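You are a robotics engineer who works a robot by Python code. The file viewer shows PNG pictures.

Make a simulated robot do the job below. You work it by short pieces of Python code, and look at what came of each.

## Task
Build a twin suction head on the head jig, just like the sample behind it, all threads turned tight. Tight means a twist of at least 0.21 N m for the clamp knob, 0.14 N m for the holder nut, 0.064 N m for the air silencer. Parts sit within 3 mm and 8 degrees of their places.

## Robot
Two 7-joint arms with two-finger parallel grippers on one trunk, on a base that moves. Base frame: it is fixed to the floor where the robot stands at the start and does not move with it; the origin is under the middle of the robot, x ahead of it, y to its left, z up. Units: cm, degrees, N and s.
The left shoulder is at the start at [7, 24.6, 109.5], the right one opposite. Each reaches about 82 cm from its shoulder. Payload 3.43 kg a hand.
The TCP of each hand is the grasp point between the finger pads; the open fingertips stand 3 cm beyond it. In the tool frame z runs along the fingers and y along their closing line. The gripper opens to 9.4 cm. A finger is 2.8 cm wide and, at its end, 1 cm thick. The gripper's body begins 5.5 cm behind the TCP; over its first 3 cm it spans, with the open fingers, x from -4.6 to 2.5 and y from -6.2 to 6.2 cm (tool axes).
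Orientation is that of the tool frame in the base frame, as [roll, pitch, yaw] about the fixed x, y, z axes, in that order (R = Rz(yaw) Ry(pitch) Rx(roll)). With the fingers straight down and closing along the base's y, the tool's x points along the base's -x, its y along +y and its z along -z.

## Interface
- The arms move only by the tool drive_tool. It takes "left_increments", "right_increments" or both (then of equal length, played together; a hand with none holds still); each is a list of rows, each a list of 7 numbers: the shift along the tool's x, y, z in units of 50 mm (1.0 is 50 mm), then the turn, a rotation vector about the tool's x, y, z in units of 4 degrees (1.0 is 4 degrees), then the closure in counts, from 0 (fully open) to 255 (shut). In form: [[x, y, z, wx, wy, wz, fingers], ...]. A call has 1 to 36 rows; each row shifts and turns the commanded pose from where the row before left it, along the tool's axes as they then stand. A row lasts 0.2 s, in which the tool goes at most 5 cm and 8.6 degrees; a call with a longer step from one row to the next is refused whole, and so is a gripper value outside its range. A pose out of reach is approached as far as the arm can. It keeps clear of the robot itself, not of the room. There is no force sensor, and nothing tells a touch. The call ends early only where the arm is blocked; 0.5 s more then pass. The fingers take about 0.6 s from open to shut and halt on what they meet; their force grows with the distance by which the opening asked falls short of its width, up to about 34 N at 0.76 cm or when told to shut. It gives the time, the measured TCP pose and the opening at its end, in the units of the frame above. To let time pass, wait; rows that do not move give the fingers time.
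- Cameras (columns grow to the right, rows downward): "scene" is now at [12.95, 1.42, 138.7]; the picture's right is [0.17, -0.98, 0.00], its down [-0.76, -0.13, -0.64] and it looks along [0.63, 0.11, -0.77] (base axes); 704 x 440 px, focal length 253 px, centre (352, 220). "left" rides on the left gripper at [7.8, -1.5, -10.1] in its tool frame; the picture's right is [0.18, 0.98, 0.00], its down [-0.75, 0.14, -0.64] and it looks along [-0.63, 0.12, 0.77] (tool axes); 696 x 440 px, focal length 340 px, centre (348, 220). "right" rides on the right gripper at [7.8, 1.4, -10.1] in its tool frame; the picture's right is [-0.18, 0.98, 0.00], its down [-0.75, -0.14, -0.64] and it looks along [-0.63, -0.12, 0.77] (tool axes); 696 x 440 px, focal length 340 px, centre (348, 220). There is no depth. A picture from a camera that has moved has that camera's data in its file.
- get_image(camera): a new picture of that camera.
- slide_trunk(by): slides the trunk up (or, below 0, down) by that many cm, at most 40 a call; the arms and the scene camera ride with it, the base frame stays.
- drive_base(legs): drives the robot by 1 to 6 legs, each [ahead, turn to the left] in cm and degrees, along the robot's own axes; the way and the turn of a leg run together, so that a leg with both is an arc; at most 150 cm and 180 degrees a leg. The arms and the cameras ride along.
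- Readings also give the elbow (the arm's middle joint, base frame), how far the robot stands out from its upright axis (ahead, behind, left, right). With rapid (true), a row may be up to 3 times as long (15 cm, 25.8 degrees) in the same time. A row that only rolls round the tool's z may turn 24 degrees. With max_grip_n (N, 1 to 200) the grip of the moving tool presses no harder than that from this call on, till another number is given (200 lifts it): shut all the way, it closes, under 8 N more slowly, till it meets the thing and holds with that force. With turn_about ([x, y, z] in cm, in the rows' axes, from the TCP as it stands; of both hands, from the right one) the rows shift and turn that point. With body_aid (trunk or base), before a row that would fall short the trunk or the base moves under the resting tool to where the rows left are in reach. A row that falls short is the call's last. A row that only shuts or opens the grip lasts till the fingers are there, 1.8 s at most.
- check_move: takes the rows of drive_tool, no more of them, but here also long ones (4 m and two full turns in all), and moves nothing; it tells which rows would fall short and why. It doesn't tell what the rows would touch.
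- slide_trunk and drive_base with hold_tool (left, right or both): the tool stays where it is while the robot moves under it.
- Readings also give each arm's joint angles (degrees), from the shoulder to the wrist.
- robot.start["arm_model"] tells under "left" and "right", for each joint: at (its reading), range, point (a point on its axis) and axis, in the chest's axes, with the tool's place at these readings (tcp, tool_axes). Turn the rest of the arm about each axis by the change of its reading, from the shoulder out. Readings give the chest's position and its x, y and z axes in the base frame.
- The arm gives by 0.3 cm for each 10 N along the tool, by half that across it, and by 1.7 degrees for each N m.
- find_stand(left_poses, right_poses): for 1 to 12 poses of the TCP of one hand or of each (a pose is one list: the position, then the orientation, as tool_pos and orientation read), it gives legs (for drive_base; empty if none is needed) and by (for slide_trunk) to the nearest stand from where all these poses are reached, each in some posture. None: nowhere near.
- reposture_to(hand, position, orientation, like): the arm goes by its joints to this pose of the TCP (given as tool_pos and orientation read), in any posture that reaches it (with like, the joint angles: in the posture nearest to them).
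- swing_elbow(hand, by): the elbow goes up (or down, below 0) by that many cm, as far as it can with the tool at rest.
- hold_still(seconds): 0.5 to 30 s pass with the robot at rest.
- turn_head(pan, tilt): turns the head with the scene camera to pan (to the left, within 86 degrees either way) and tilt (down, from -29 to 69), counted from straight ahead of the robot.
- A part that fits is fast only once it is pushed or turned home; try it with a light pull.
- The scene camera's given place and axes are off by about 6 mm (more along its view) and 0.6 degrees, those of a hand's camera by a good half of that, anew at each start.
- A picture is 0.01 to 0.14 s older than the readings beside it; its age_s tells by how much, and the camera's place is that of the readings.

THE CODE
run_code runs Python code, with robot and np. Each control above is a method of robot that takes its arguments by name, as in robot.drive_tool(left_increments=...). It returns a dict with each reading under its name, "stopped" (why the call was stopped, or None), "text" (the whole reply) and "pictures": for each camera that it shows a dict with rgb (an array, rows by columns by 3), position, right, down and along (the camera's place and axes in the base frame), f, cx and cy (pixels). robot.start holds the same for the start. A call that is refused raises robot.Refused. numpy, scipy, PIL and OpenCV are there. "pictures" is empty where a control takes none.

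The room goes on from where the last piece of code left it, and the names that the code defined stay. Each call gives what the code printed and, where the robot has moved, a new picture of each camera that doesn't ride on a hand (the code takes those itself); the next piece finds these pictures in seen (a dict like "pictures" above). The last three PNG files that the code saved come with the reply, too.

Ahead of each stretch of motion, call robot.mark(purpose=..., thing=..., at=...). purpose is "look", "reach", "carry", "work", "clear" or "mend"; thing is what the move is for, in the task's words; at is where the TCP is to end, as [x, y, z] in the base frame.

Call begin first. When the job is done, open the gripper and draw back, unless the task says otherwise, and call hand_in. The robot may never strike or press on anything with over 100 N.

Request:
begin()

```text
The code runs in /workdir/runs/start0.
time_s: 0.0
left_tool_pos: [41.51, 37.35, 116.64]
left_orientation: [-180.0, 0.0, -179.9]
left_gripper_width: 9.38
left_joint angles: [169.6, 61.1, 36.9, 99.0, -5.1, -136.4, 77.8]
left_elbow: [12.05, 49.34, 124.47]
right_tool_pos: [35.23, -6.65, 118.9]
right_orientation: [180.0, 0.0, -180.0]
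right_gripper_width: 9.42
right_joint angles: [169.6, 20.3, 51.4, 102.3, 12.7, -105.7, 85.7]
right_elbow: [13.94, -32.42, 136.65]
trunk travel left (down, up): [-67.5, 16.5]
robot x, y, heading: [-0.17, 0.35, 0.0]
stands out: [46.8, 27.2, 56.7, 39.7]
chest position: [0.1, -0.01, 109.49]
chest axes: [[1.0, 0.0, -0.0001], [0.0, 1.0, -0.0001], [0.0001, 0.0001, 1.0]]
head pan, tilt: [10.0, 50.2]
at 0 s; pictures: scene
```

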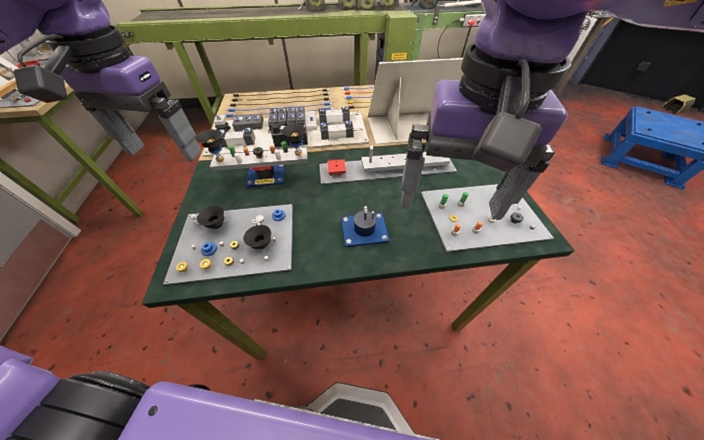

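```python
from PIL import Image
import cv2, json
print(robot.start.keys())
print(json.dumps(robot.start['arm_model'],default=str))
P={}
for c in ['scene','left','right']:
    r=robot.get_image(camera=c)
    p=r['pictures'][c]; P[c]=p
    print(c,{k:v for k,v in p.items() if k!='rgb'})
def save(p,name,box=None,s=2):
    im=p['rgb'] if isinstance(p,dict) else p
    if box: im=im[box[1]:box[3],box[0]:box[2]]
    im=cv2.resize(np.ascontiguousarray(im),None,fx=s,fy=s,interpolation=cv2.INTER_CUBIC)
    Image.fromarray(im).save(name)
save(P['scene'],'s.png',(150,80,580,310),4)
save(P['left'],'l.png')
save(P['right'],'r.png')
```

```text
dict_keys(['stopped', 'text', 'time_s', 'left_tool_pos', 'left_orientation', 'left_gripper_width', 'left_joint angles', 'left_elbow', 'right_tool_pos', 'right_orientation', 'right_gripper_width', 'right_joint angles', 'right_elbow', 'trunk travel left (down, up)', 'robot x, y, heading', 'stands out', 'chest position', 'chest axes', 'head pan, tilt', 'pictures', 'arm_model'])
{"left": {"at": [169.6, 61.07, 36.92, 99.02, -5.12, -136.4, 77.77], "range": [[-66.0, 170.0], [-23.0, 147.0], [-147.0, 147.0], [2.0, 144.0], [-164.0, 164.0], [-164.0, 164.0], [-172.0, 172.0]], "point": [[6.99, 17.69, 0.01], [6.99, 24.61, 0.01], [7.75, 32.22, 4.14], [12.13, 49.09, 14.9], [21.96, 46.98, 19.61], [41.45, 37.33, 26.28], [41.45, 37.33, 20.78]], "axis": [[0.0, -1.0, -0.0001], [-0.9836, 0.0, 0.1804], [-0.0873, -0.8752, -0.4759], [0.4646, 0.3868, -0.7966], [-0.8567, 0.4242, -0.2936], [-0.8465, -0.1848, 0.4993], [-0.001, -0.0002, 1.0]], "slides": [false, false, false, false, false, false, false], "tcp": [41.47, 37.34, 7.28], "tool_axes": [[-1.0, -0.0014, -0.001], [-0.0014, 1.0, 0.0002], [0.001, 0.0002, -1.0]]}, "right": {"at": [169.6, 20.27, 51.35, 102.31, 12.7, -105.74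, 85.68], "range": [[-66.0, 170.0], [-23.0, 147.0], [-147.0, 147.0], [2.0, 144.0], [-164.0, 164.0], [-164.0, 164.0], [-172.0, 172.0]], "point": [[6.99, -17.72, 0.01], [6.99, -24.64, 0.0], [8.46, -27.65, 8.02], [13.86, -32.51, 27.17], [21.31, -24.6, 29.45], [35.23, -6.64, 28.39], [35.23, -6.63, 22.89]], "axis": [[0.0, -1.0, -0.0001], [0.9836, 0.0, -0.1804], [0.1692, -0.3466, 0.9226], [-0.7292, 0.5858, 0.3538], [0.6118, 0.7897, -0.0466], [0.8636, -0.0651, -0.5], [0.0002, 0.0001, -1.0]], "slides": [false, false, false, false, false, false, false], "tcp": [35.23, -6.63, 9.39], "tool_axes": [[-1.0, -0.0001, -0.0002], [-0.0001, 1.0, 0.0001], [0.0002, 0.0001, -1.0]]}}
scene {'position': array([ 12.95,   1.42, 138.7 ]), 'right': array([ 1.734e-01, -9.848e-01,  1.000e-04]), 'down': array([-0.7562, -0.1333, -0.6406]), 'along': array([ 0.6309,  0.111 , -0.7679]), 'f': 253.0, 'cx': 352.0, 'cy': 220.0, 'age_s': 0.04}
left {'position': array([ 33.72,  35.82, 126.9 ]), 'right': array([-1.856e-01,  9.826e-01,  3.000e-04]), 'down': array([0.7529, 0.142 , 0.6426]), 'along': array([ 0.6314,  0.1195, -0.7662]), 'f': 340.4, 'cx': 348.0, 'cy': 220.0, 'age_s': 0.046}
right {'position': array([ 27.62,  -5.17, 129.1 ]), 'right': array([1.852e-01, 9.827e-01, 2.000e-04]), 'down': array([ 0.7544, -0.1423,  0.6408]), 'along': array([ 0.6298, -0.1186, -0.7677]), 'f': 340.4, 'cx': 348.0, 'cy': 220.0, 'age_s': 0.042}
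at 0 s; pictures: s.png, l.png, r.png
```

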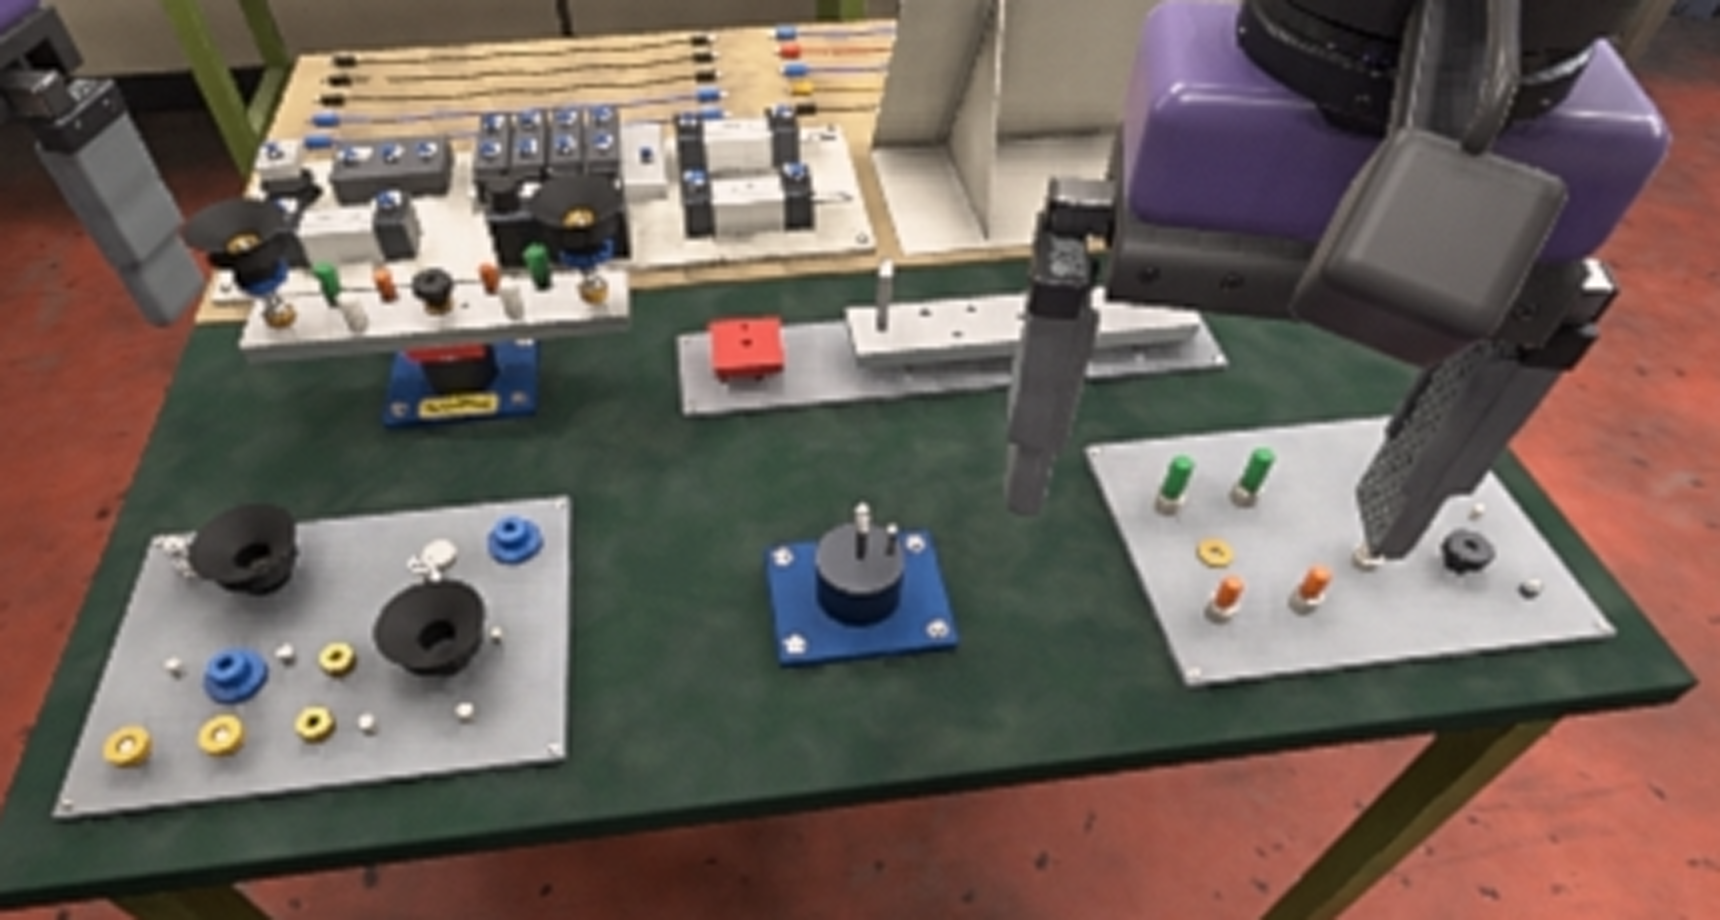

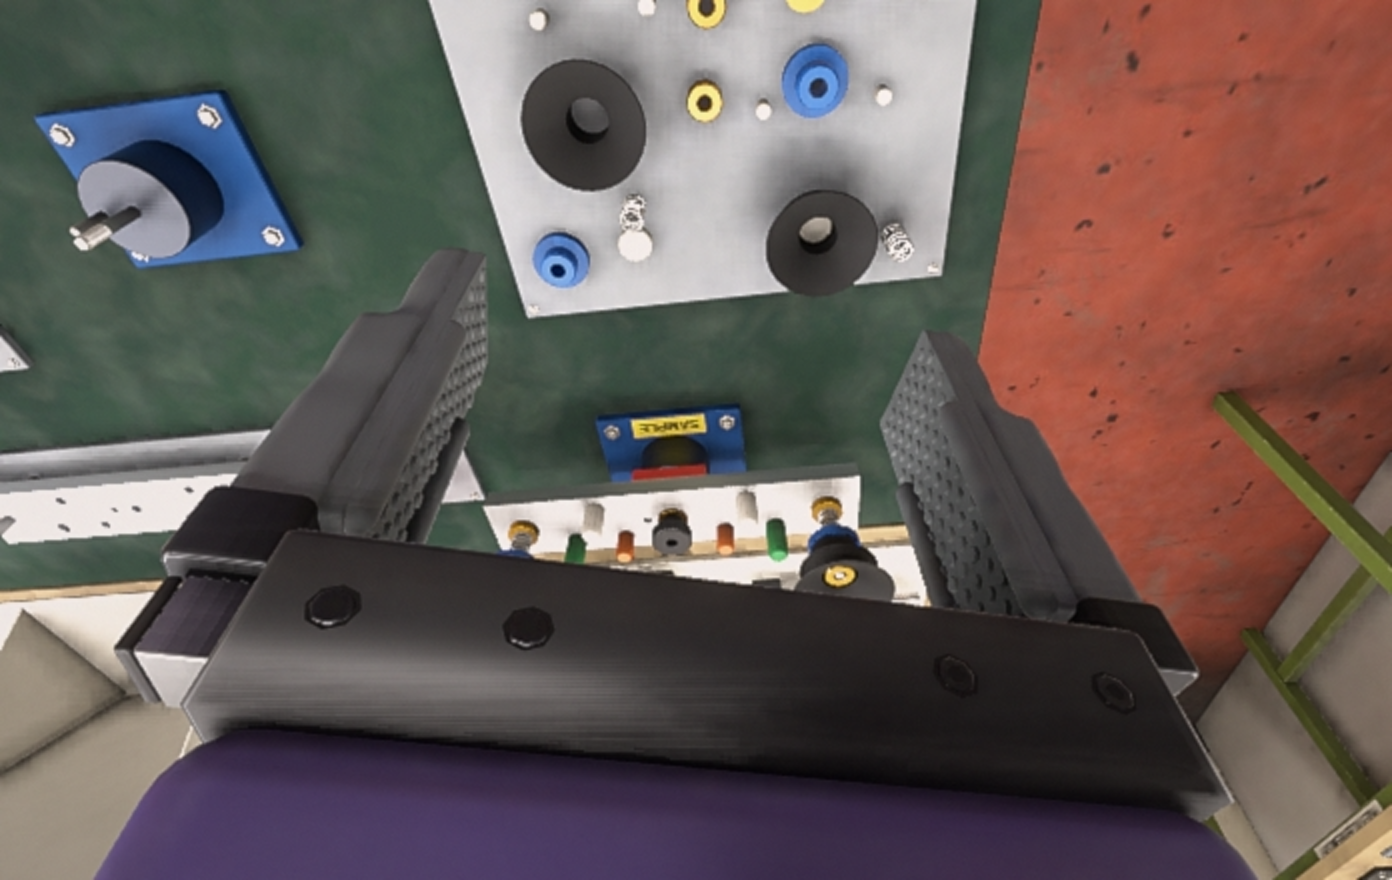

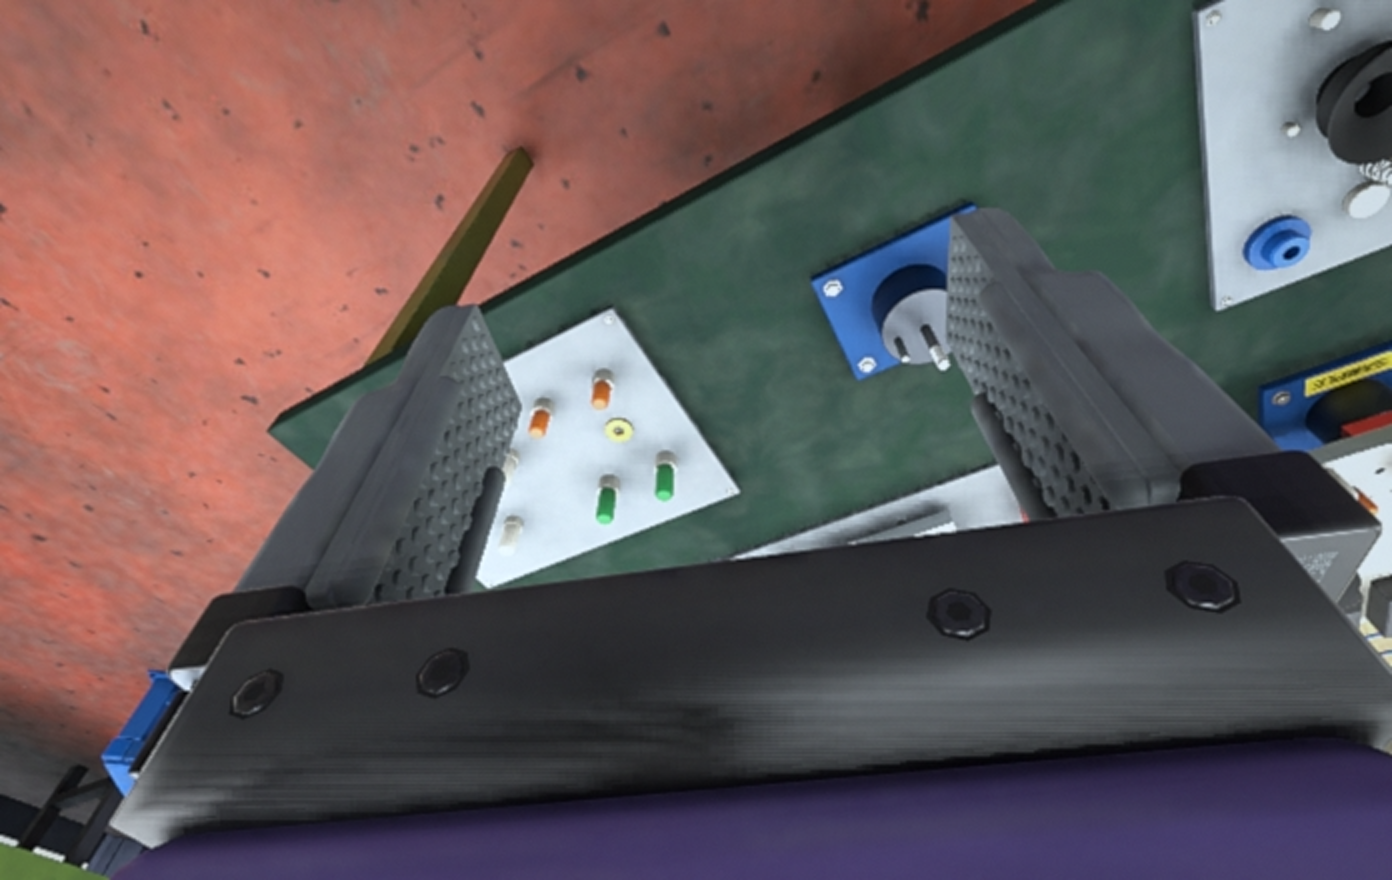

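```python
from scipy.spatial.transform import Rotation as Rot
np.set_printoptions(precision=2,suppress=True,linewidth=150)
def ray(p,u,v):
    d=p['along']+p['right']*(u-p['cx'])/p['f']+p['down']*(v-p['cy'])/p['f']
    return np.array(p['position'],float),d/np.linalg.norm(d)
def proj(p,X):
    d=np.asarray(X,float)-p['position']; z=d@p['along']
    return np.stack([p['cx']+p['f']*(d@p['right'])/z,p['cy']+p['f']*(d@p['down'])/z],-1)
def onz(p,u,v,z):
    o,d=ray(p,u,v); return o+d*(z-o[2])/d[2]
def tri(*obs):
    A=np.zeros((3,3));b=np.zeros(3)
    for p,u,v in obs:
        o,d=ray(p,u,v);M=np.eye(3)-np.outer(d,d);A+=M;b+=M@o
    X=np.linalg.solve(A,b)
    return X,[np.round(proj(p,X)-[u,v],1) for p,u,v in obs]
S,L,R=P['scene'],P['left'],P['right']
def s4(u,v): return (S,150+u/4,80+v/4)
print('jig bolt NL',tri(s4(795,643),(L,209/2,116/2)))
print('jig bolt NR',tri(s4(937,629),(L,62/2,134/2),(R,832/2,288/2)))
print('jig bolt FL',tri(s4(782,556),(L,273/2,236/2)))
print('jig bolt FR',tri(s4(915,543),(R,867/2,364/2)))
print('stud top',tri(s4(862,509),(L,85/2,239/2),(R,943/2,364/2)))
print('Ltray FR',tri(s4(568,496),(L,527/2,317/2),(R,1217/2,309/2)))
print('Ltray FL',tri(s4(155,537),(L,941/2,275/2)))
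print('Rtray NL',tri(s4(1190,683),(R,613/2,309/2)))
print('Rtray FL',tri(s4(1087,448),(R,739/2,491/2)))
print('sample knob',tri(s4(432,283),(L,672/2,540/2)))
print('sample cupnut L',tri(s4(242,243),(L,840/2,576/2)))
save(S,'s.png',(190,115,320,195),12)
save(L,'l.png',(230,190,470,310),7)
save(L,'l2.png',(240,0,490,170),6)
```

```text
jig bolt NL (array([50.62,  9.13, 83.42]), [array([-0.8,  1.5]), array([-1.6,  3.4])])
jig bolt NR (array([53.06,  0.16, 83.51]), [array([-1.6,  2.2]), array([-2.3,  1.1]), array([-0.8,  3.2])])
jig bolt FL (array([57.81, 11.38, 83.47]), [array([-0.7,  1.5]), array([-1.4,  3.1])])
jig bolt FR (array([56.08,  1.87, 89.09]), [array([0.5, 0.8]), array([1.2, 1.2])])
stud top (array([55.21,  5.93, 91.87]), [array([-1.9,  2.5]), array([-2.9,  2.8]), array([-1.5,  2.7])])
Ltray FR (array([60.09, 28.28, 83.97]), [array([-1.9,  1.9]), array([-1.7, -0.1]), array([-1.7,  4.4])])
Ltray FL (array([51.89, 56.3 , 83.63]), [array([-0.8,  0.6]), array([-1.5,  1.4])])
Rtray NL (array([ 48.07, -14.59,  89.6 ]), [array([-0.3, -0.1]), array([-0.6, -0.1])])
Rtray FL (array([64.25, -8.55, 91.58]), [array([0.4, 0.7]), array([1., 1.])])
sample knob (array([72.51, 41.19, 92.59]), [array([-0.3,  1.2]), array([-0.8,  2.4])])
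sample cupnut L (array([68.36, 52.25, 97.55]), [array([-0.3,  1.1]), array([-0.7,  2.2])])
at 0 s; pictures: s.png, l.png, l2.png
```

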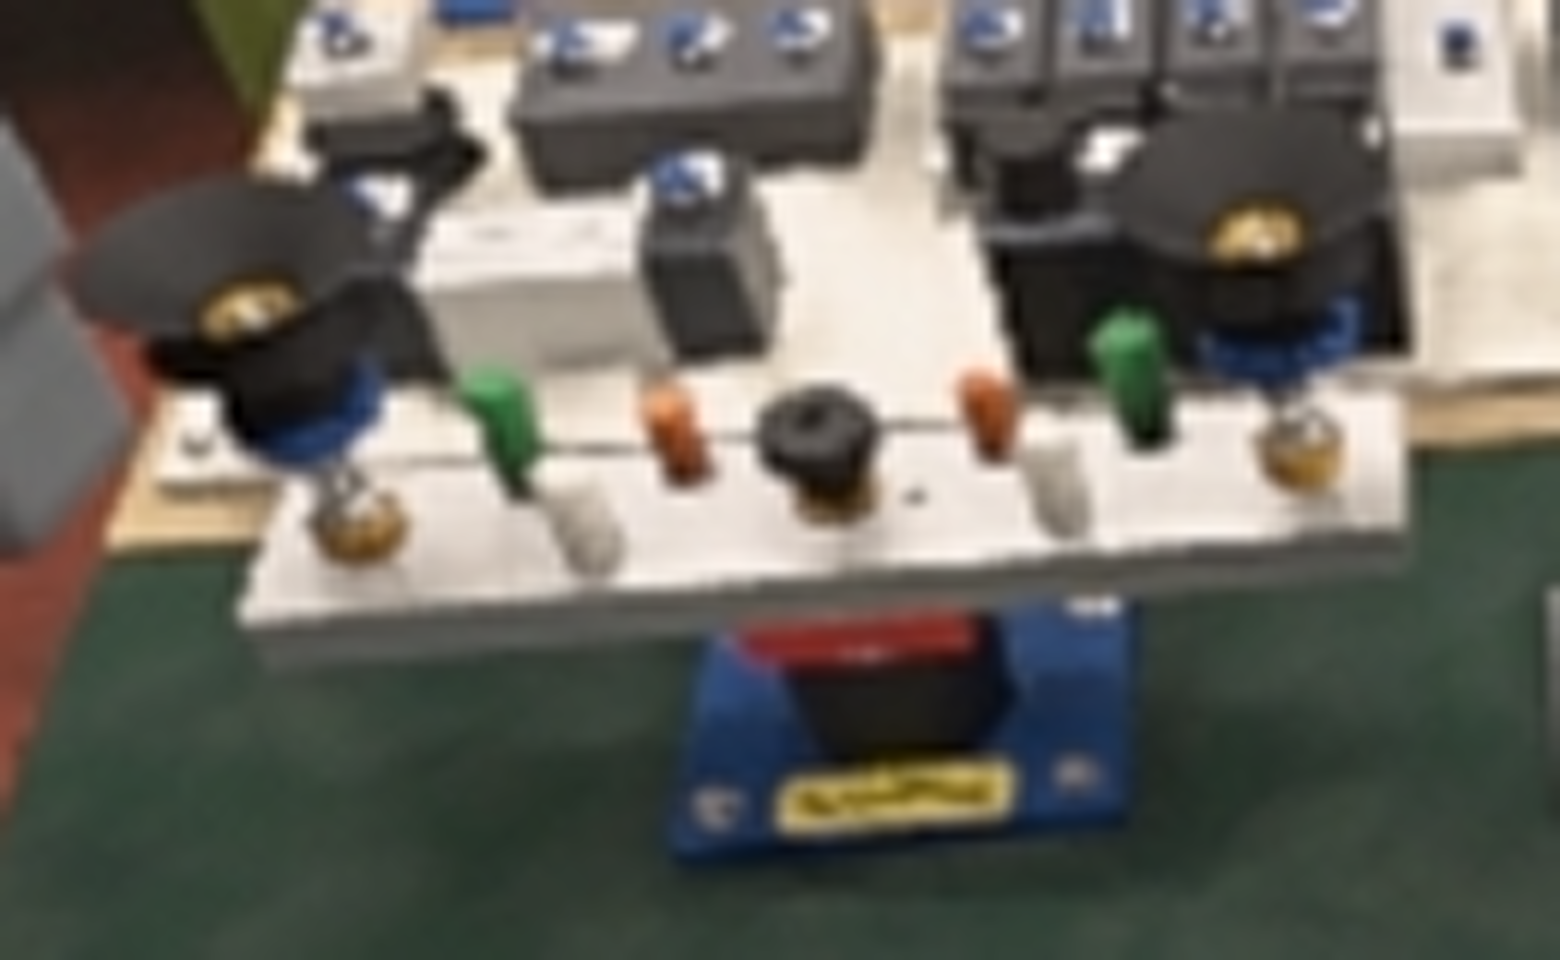

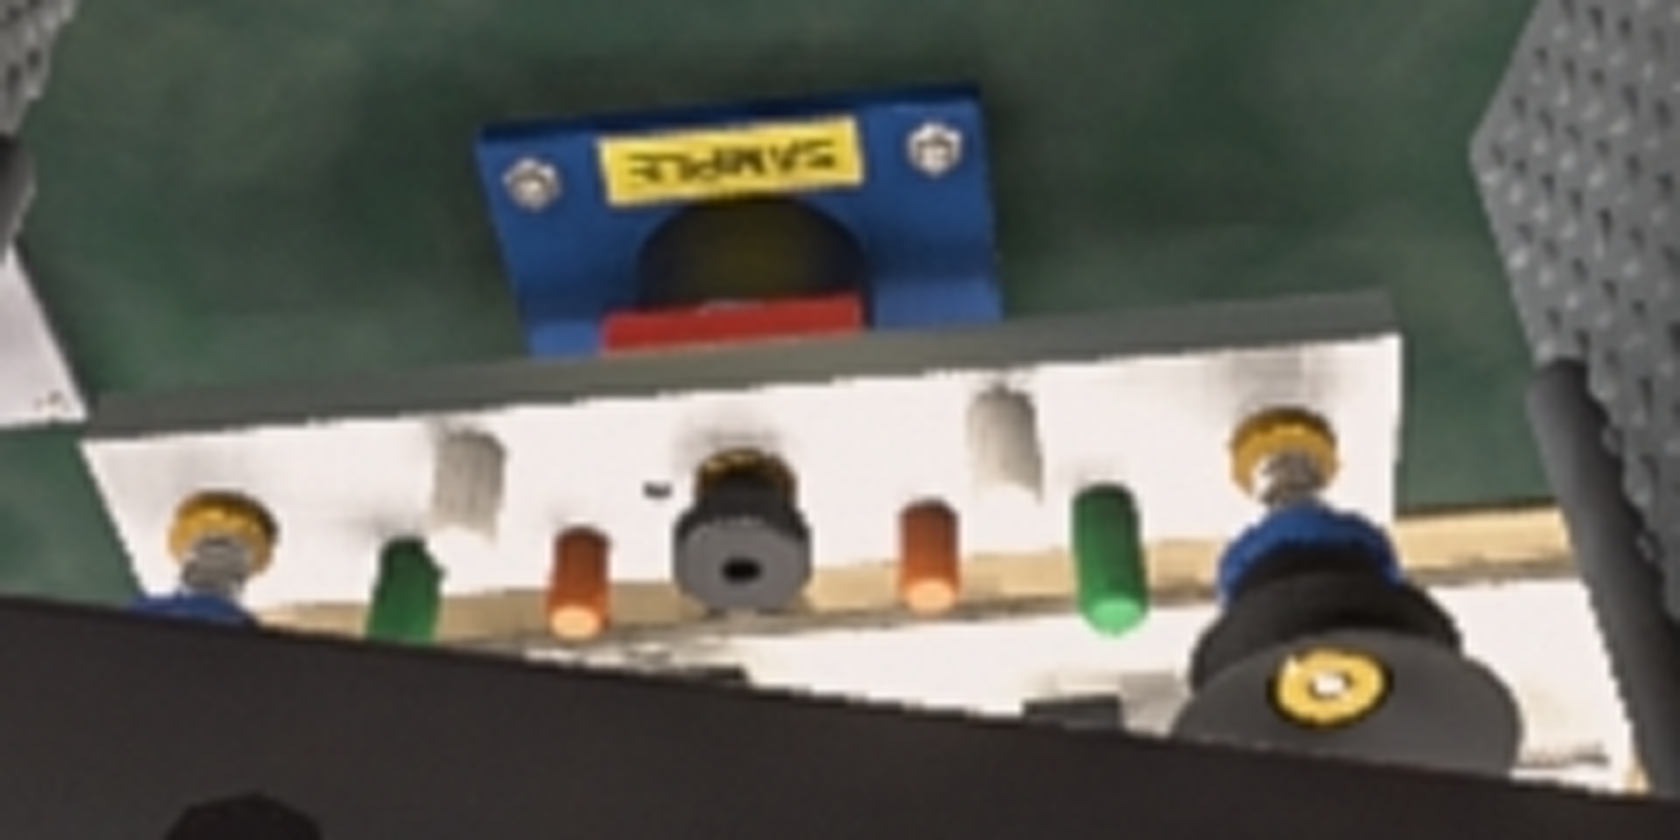

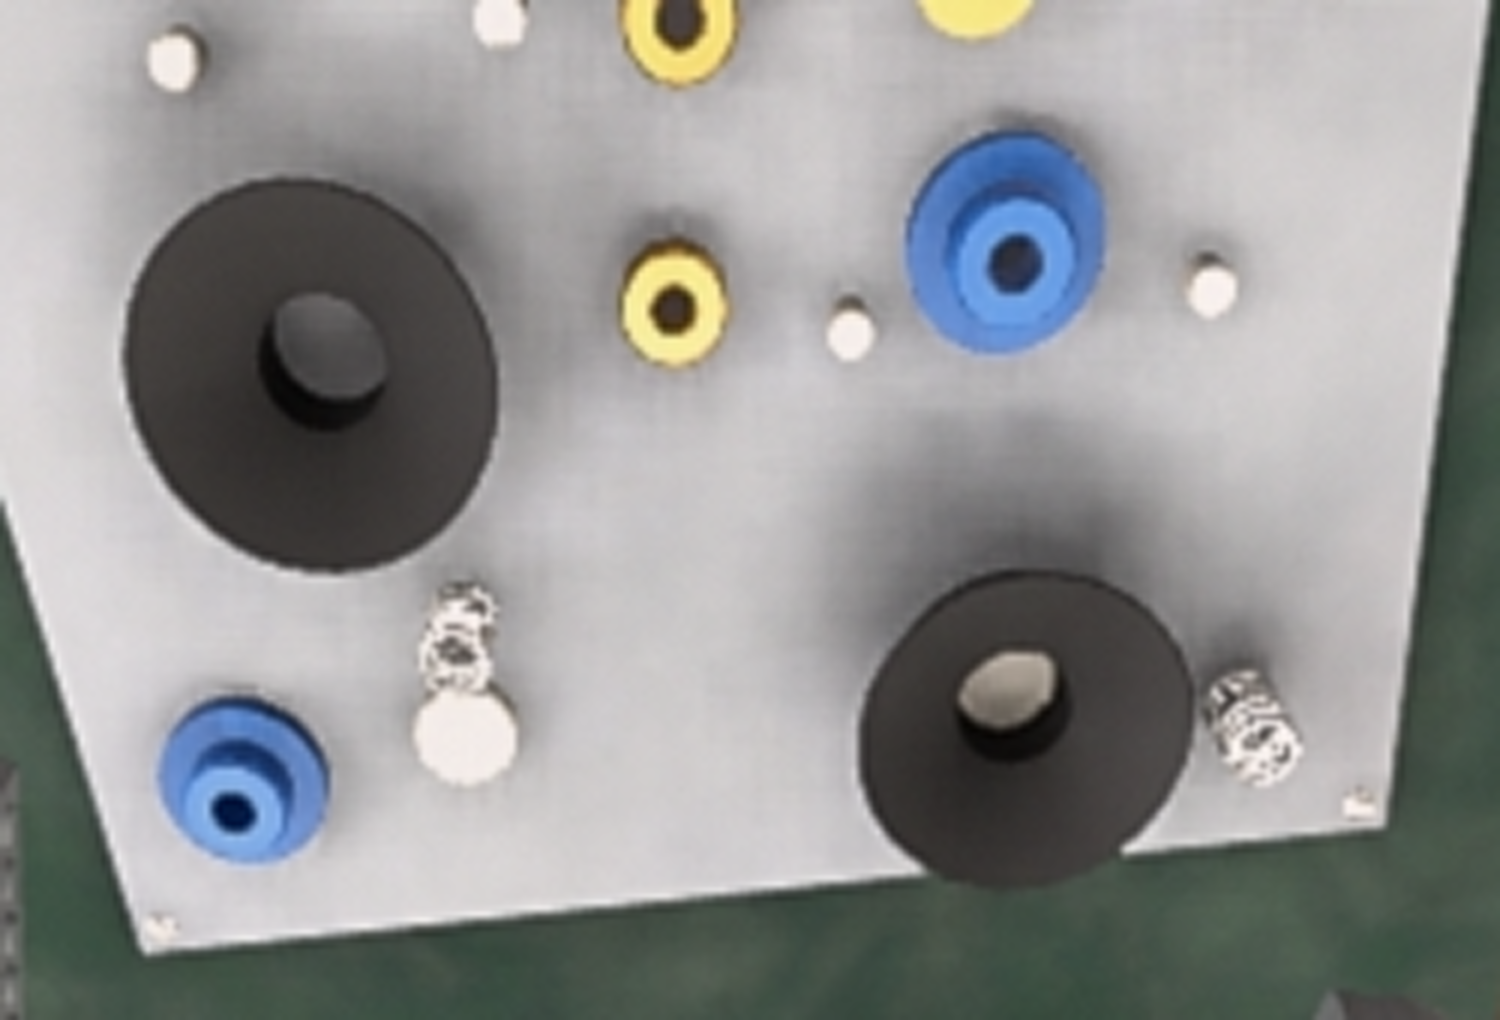

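```python
lib=r'''
import numpy as np, cv2, pickle
from PIL import Image
from scipy.spatial.transform import Rotation as Rot, Slerp
def Rz(a): return Rot.from_euler('z',a,degrees=True).as_matrix()
def Ry(a): return Rot.from_euler('y',a,degrees=True).as_matrix()
def Rx(a): return Rot.from_euler('x',a,degrees=True).as_matrix()
RD=np.diag([-1.,1,-1])
def ori(yaw=0,fwd=0,side=0):  # fingers down, turned by yaw about base z, fingers leaning forward by fwd
    return Rz(yaw)@Ry(-fwd)@Rx(side)@RD
def rpy2R(o): return Rot.from_euler('xyz',o,degrees=True).as_matrix()
def yawof(R):
    M=R@RD; return np.degrees(np.arctan2(M[1,0]-M[0,1],M[0,0]+M[1,1]))
def cnt(w): return float(np.clip(255*(1-w/9.4),0,255))
'''
open('lib1.py','w').write(lib); exec(lib)
ST=robot.start
CMD={h:[np.array(ST[h+'_tool_pos'],float),rpy2R(ST[h+'_orientation']),0.0] for h in ('left','right')}
LAST=dict(ST)
def meas(h,r=None):
    r=r or LAST
    return np.array(r[h+'_tool_pos'],float),rpy2R(r[h+'_orientation'])
def path(h,wps,v=3.5,w=7.5,n=None,blend=2.0,start=None):
    """wps: list of (pos,R,counts) (None keeps). Returns list of poses, one for each row; corners rounded, eased ends."""
    p,R,g=start or CMD[h]; K=[(p,R,g)]
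    for q in wps:
        q=list(q)+[None]*(3-len(q))
        K.append((K[-1][0] if q[0] is None else np.array(q[0],float),K[-1][1] if q[1] is None else q[1],K[-1][2] if q[2] is None else q[2]))
    T=[0]
    for a,b in zip(K[:-1],K[1:]):
        T.append(T[-1]+max(np.linalg.norm(b[0]-a[0])/v,np.degrees(Rot.from_matrix(a[1].T@b[1]).magnitude())/w,1e-3))
    T=np.array(T); tot=T[-1]
    N=n or int(np.ceil(tot))+(2 if tot>1.5 else 1)
    sp=np.ones(N)
    if N>=5: sp[0]=sp[-1]=0.35; sp[1]=sp[-2]=0.8
    elif N>=3: sp[0]=sp[-1]=0.55
    t=np.cumsum(sp)/sp.sum()*tot; t[-1]=tot
    sl=Slerp(T,Rot.from_matrix([k[1] for k in K]))
    PP=np.array([k[0] for k in K])
    def at(x): return np.array([np.interp(x,T,PP[:,i]) for i in range(3)])
    out=[]
    for x in t:
        d=min(blend/v,x,tot-x)
        pos=np.mean([at(y) for y in np.linspace(x-d,x+d,7)],0)
        out.append((pos,sl(min(x,tot)).as_matrix(),float(np.interp(x,T,[k[2] for k in K]))))
    return out
def torows(h,poses):
    p,R,g=CMD[h]; rows=[]
    for q,Q,g in poses:
        rows.append([float(x) for x in R.T@(q-p)/5]+[float(x) for x in Rot.from_matrix(R.T@Q).as_rotvec(degrees=True)/4]+[float(g)])
        p,R=q,Q
    return rows
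def status(h):
    p,R=meas(h); c=CMD[h]
    e=Rot.from_matrix(R@c[1].T).as_rotvec(degrees=True)
    print(f"{h} t={LAST['time_s']} pos {p} yaw {yawof(R):.1f} err {p-c[0]} rot {e} w {LAST[h+'_gripper_width']} j {LAST[h+'_joint angles']}")
def play(left=None,right=None,quiet=False,**kw):
    global LAST
    D={h:list(x) for h,x in (('left',left),('right',right)) if x}
    N=max(len(x) for x in D.values())
    for h in D: D[h]+= [D[h][-1]]*(N-len(D[h]))
    for i in range(0,N,36):
        a={h+'_increments':torows(h,D[h][i:i+36]) for h in D}
        r=robot.drive_tool(**a,**kw); LAST=r
        for h in D: CMD[h]=list(D[h][i:i+36][-1])
        if r['stopped']:
            print('STOPPED',r['stopped'],r['text']); 
            for h in D: CMD[h][0],CMD[h][1]=meas(h)
            raise RuntimeError('stopped')
    if not quiet:
        for h in D: status(h)
    return r
def check(left=None,right=None):
    D={h:list(x) for h,x in (('left',left),('right',right)) if x}
    N=max(len(x) for x in D.values())
    for h in D: D[h]+= [D[h][-1]]*(N-len(D[h]))
    r=robot.check_move(**{h+'_increments':torows(h,D[h]) for h in D}); print(r['text']); return r
PICS=[]
def snap(c):
    r=robot.get_image(camera=c); p=dict(r['pictures'][c]); p['cam']=c; p['id']=len(PICS)
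    if c!='scene':
        p['rgb']=np.ascontiguousarray(p['rgb'][::-1,::-1]); p['right']=-p['right']; p['down']=-p['down']
        p['tool']=meas(c,r) if c+'_tool_pos' in r else meas(c); p['w']=r.get(c+'_gripper_width')
    PICS.append(p); return p
S0,L0,R0=snap('scene'),snap('left'),snap('right')
print(robot.get_image(camera='left')['text'])
for n,(u,v,z) in dict(red=(746,343,86),barL=(850,330,85.5),barR=(1200,315,85.5),postL=(882,328,85.5),knob=(1468,548,85.5),wash=(1215,550,84),g1=(1172,505,83.5),o1=(1223,612,83.5),sampL=(243,340,90),sampR=(630,318,90)).items():
    print(n,onz(*s4(u,v),z))
fw=np.array([np.cos(np.radians(15)),np.sin(np.radians(15)),0]); lf=np.array([-fw[1],fw[0],0])
Rl=ori(15,38); cam=np.array([72.5,41.2,93])-fw*20+[0,0,11]
pl=cam-Rl@[7.8,-1.5,-10.1]; print(pl, pl+Rl@[0,0,3])
check(left=path('left',[(pl,Rl)]),right=path('right',[([63,-19,103],ori(15))]))
```

```text
taken
red [78.34 18.13 86.  ]
barL [82.19 10.01 85.5 ]
barR [ 89.45 -19.26  85.5 ]
postL [82.93  7.38 85.5 ]
knob [ 65.64 -35.65  85.5 ]
wash [ 63.81 -18.96  84.  ]
g1 [ 68.25 -16.35  83.5 ]
o1 [ 58.66 -19.24  83.5 ]
sampL [67.06 54.85 90.  ]
sampR [74.84 26.46 90.  ]
[ 64.74  40.67 100.84] [66.52 41.15 98.48]
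every row is in reach
at 0 s; pictures: scene
```

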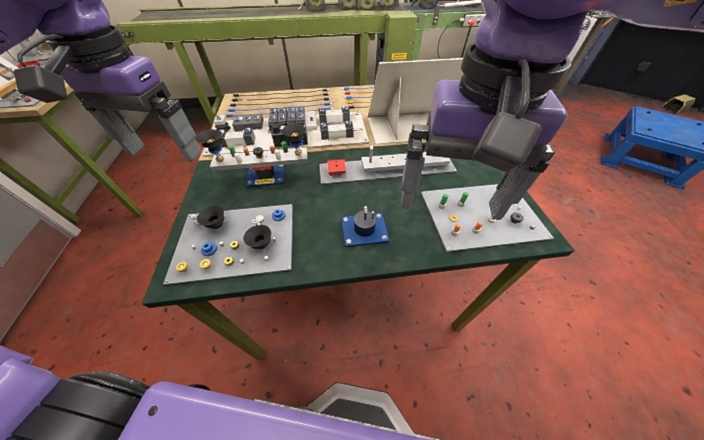

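```python
robot.mark(purpose='look',thing='sample',at=[float(x) for x in pl])
r=play(left=path('left',[(pl,Rl)],n=11),right=path('right',[([60,-21,102],ori(15))],n=11))
print(r['text'])
L1,R1=snap('left'),snap('right')
save(L1,'l.png',s=2.5); save(R1,'r.png',s=2.5)
```

```text
left t=3.0 pos [ 64.67  40.71 101.02] yaw 14.9 err [-0.07  0.04  0.18] rot [ 0.13 -0.17 -0.04] w 9.38 j [127.3, 59.1, 50.8, 89.6, -81.2, -65.7, 65.8]
right t=3.0 pos [ 60.06 -21.   101.81] yaw 14.9 err [ 0.06  0.   -0.19] rot [ 0.03 -0.1  -0.1 ] w 9.42 j [123.9, 28.2, 53.3, 71.0, -24.8, -100.6, 47.3]
time_s: 3.0
left_tool_pos: [64.67, 40.71, 101.02]
left_orientation: [179.9, 38.2, -165.1]
left_gripper_width: 9.38
left_joint angles: [127.3, 59.1, 50.8, 89.6, -81.2, -65.7, 65.8]
left_elbow: [21.52, 48.58, 118.17]
right_tool_pos: [60.06, -21.0, 101.81]
right_orientation: [-180.0, 0.1, -165.1]
right_gripper_width: 9.42
right_joint angles: [123.9, 28.2, 53.3, 71.0, -24.8, -100.6, 47.3]
right_elbow: [30.2, -36.32, 123.24]
left joints allow a turn about the tool's z of: [230.0, -110.0]
right joints allow a turn about the tool's z of: [170.0, -260.0]
trunk travel left (down, up): [-67.5, 16.5]
robot x, y, heading: [-0.17, 0.35, 0.0]
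stands out: [68.9, 27.2, 55.7, 44.2]
chest position: [0.1, 0.04, 109.49]
chest axes: [[1.0, 0.0, -0.0002], [0.0, 1.0, 0.0], [0.0002, 0.0, 1.0]]
head pan, tilt: [10.0, 50.2]
at 3 s; pictures: scene, l.png, r.png
```

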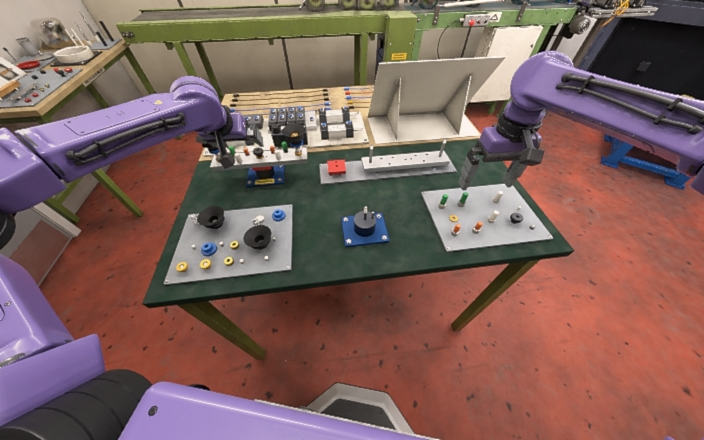

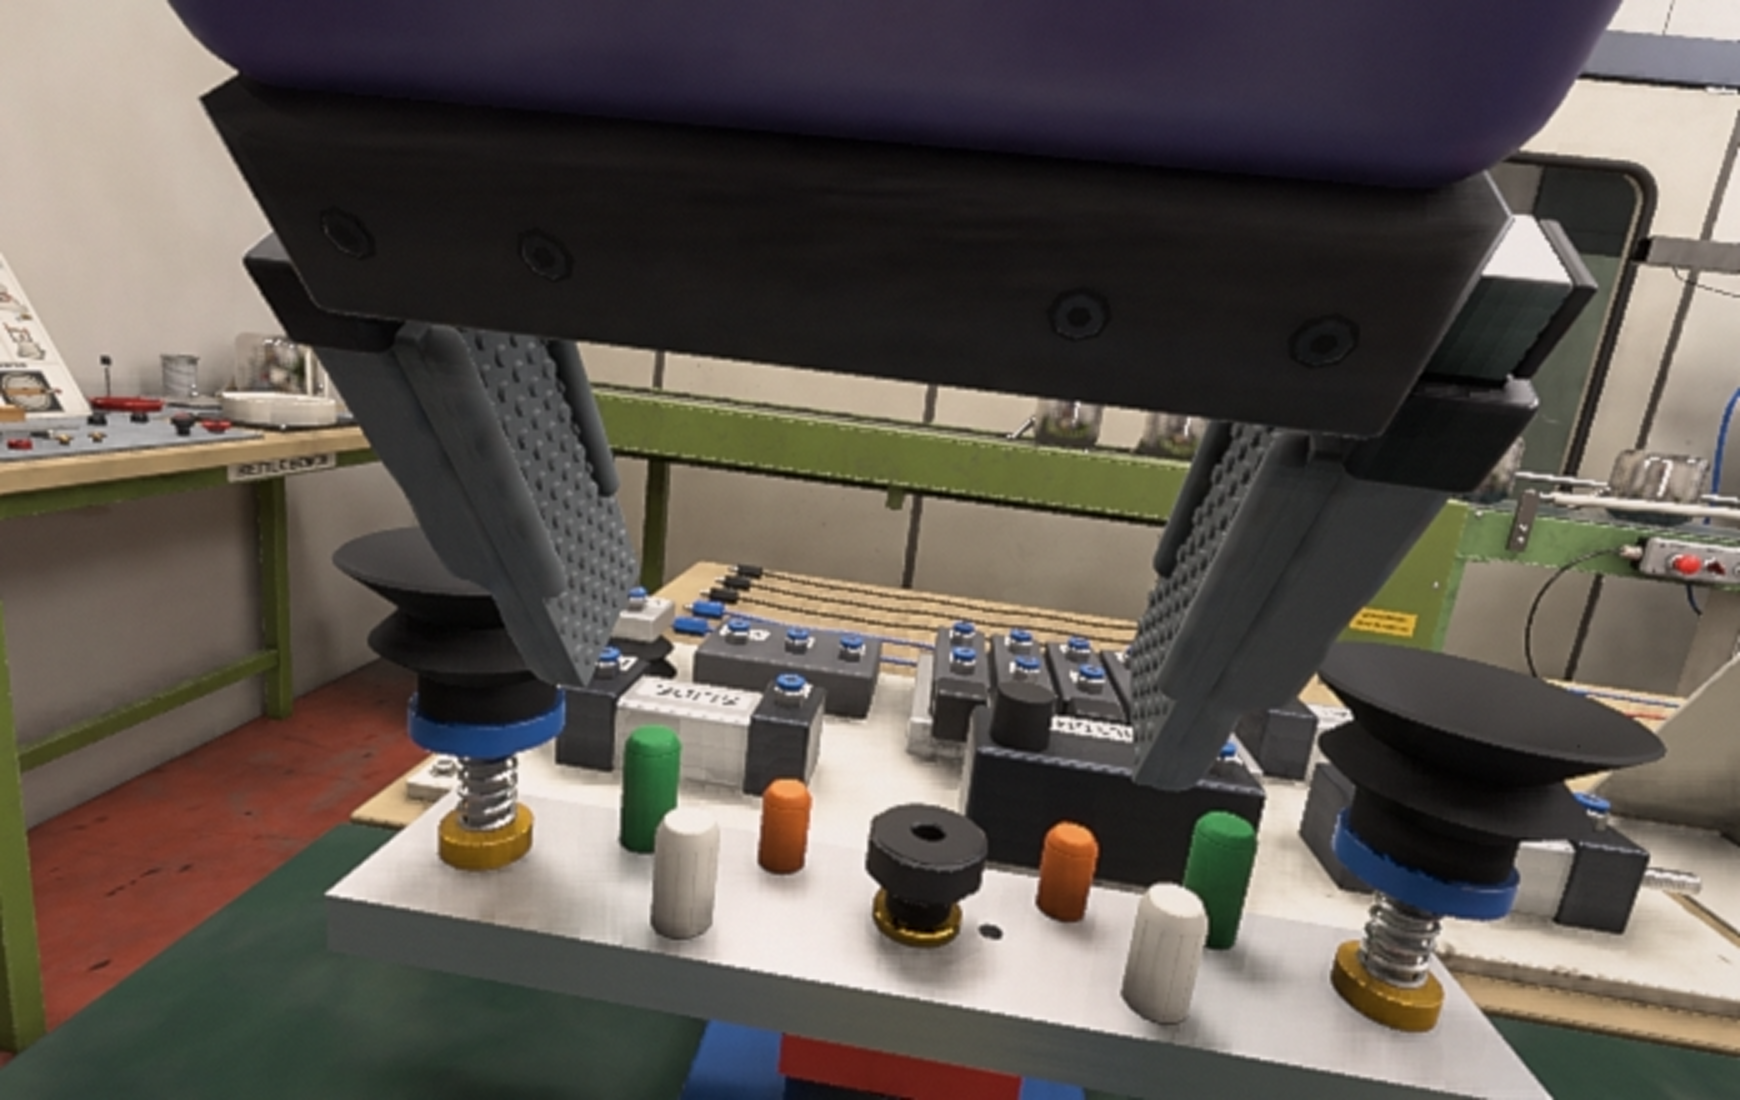

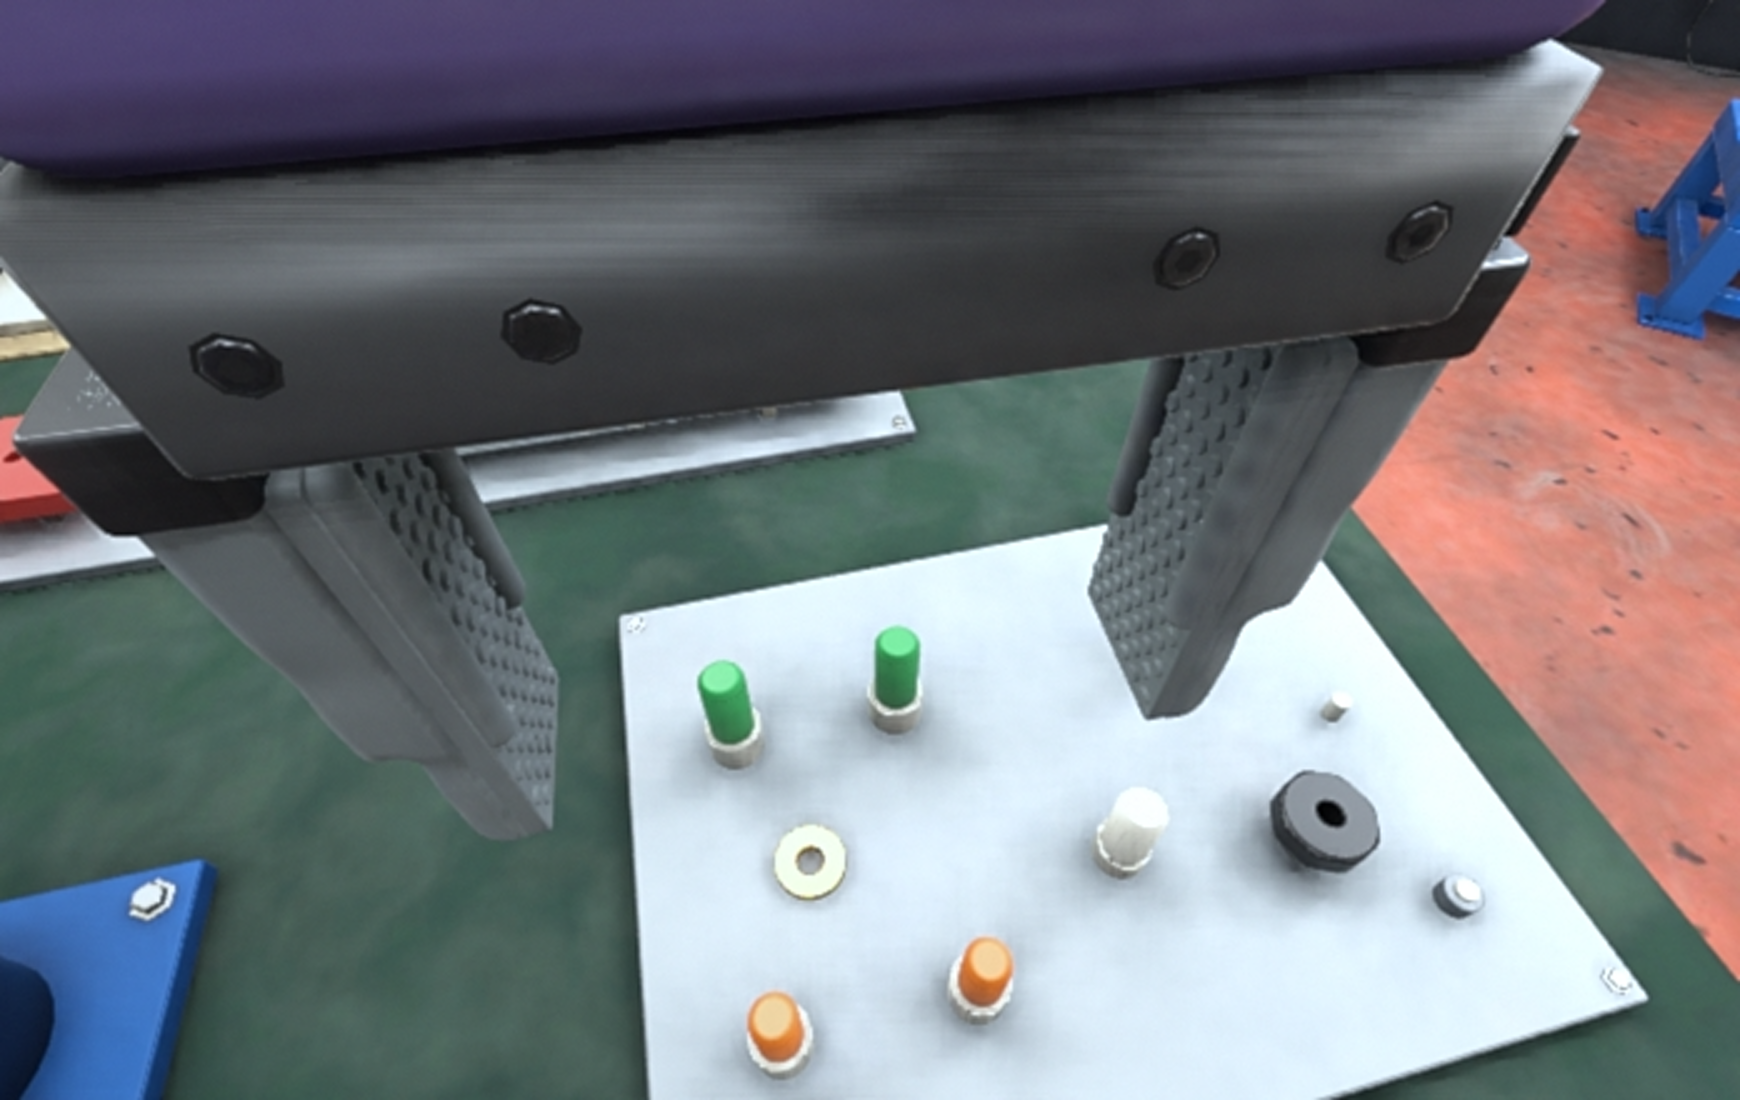

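```python
S1=snap('scene')
save(L1,'a.png',(120,200,420,440),5)
save(L1,'b.png',(400,240,696,440),5)
save(S1,'c.png',(310,130,560,260),7)
```

```text
at 3 s; pictures: a.png, b.png, c.png
```

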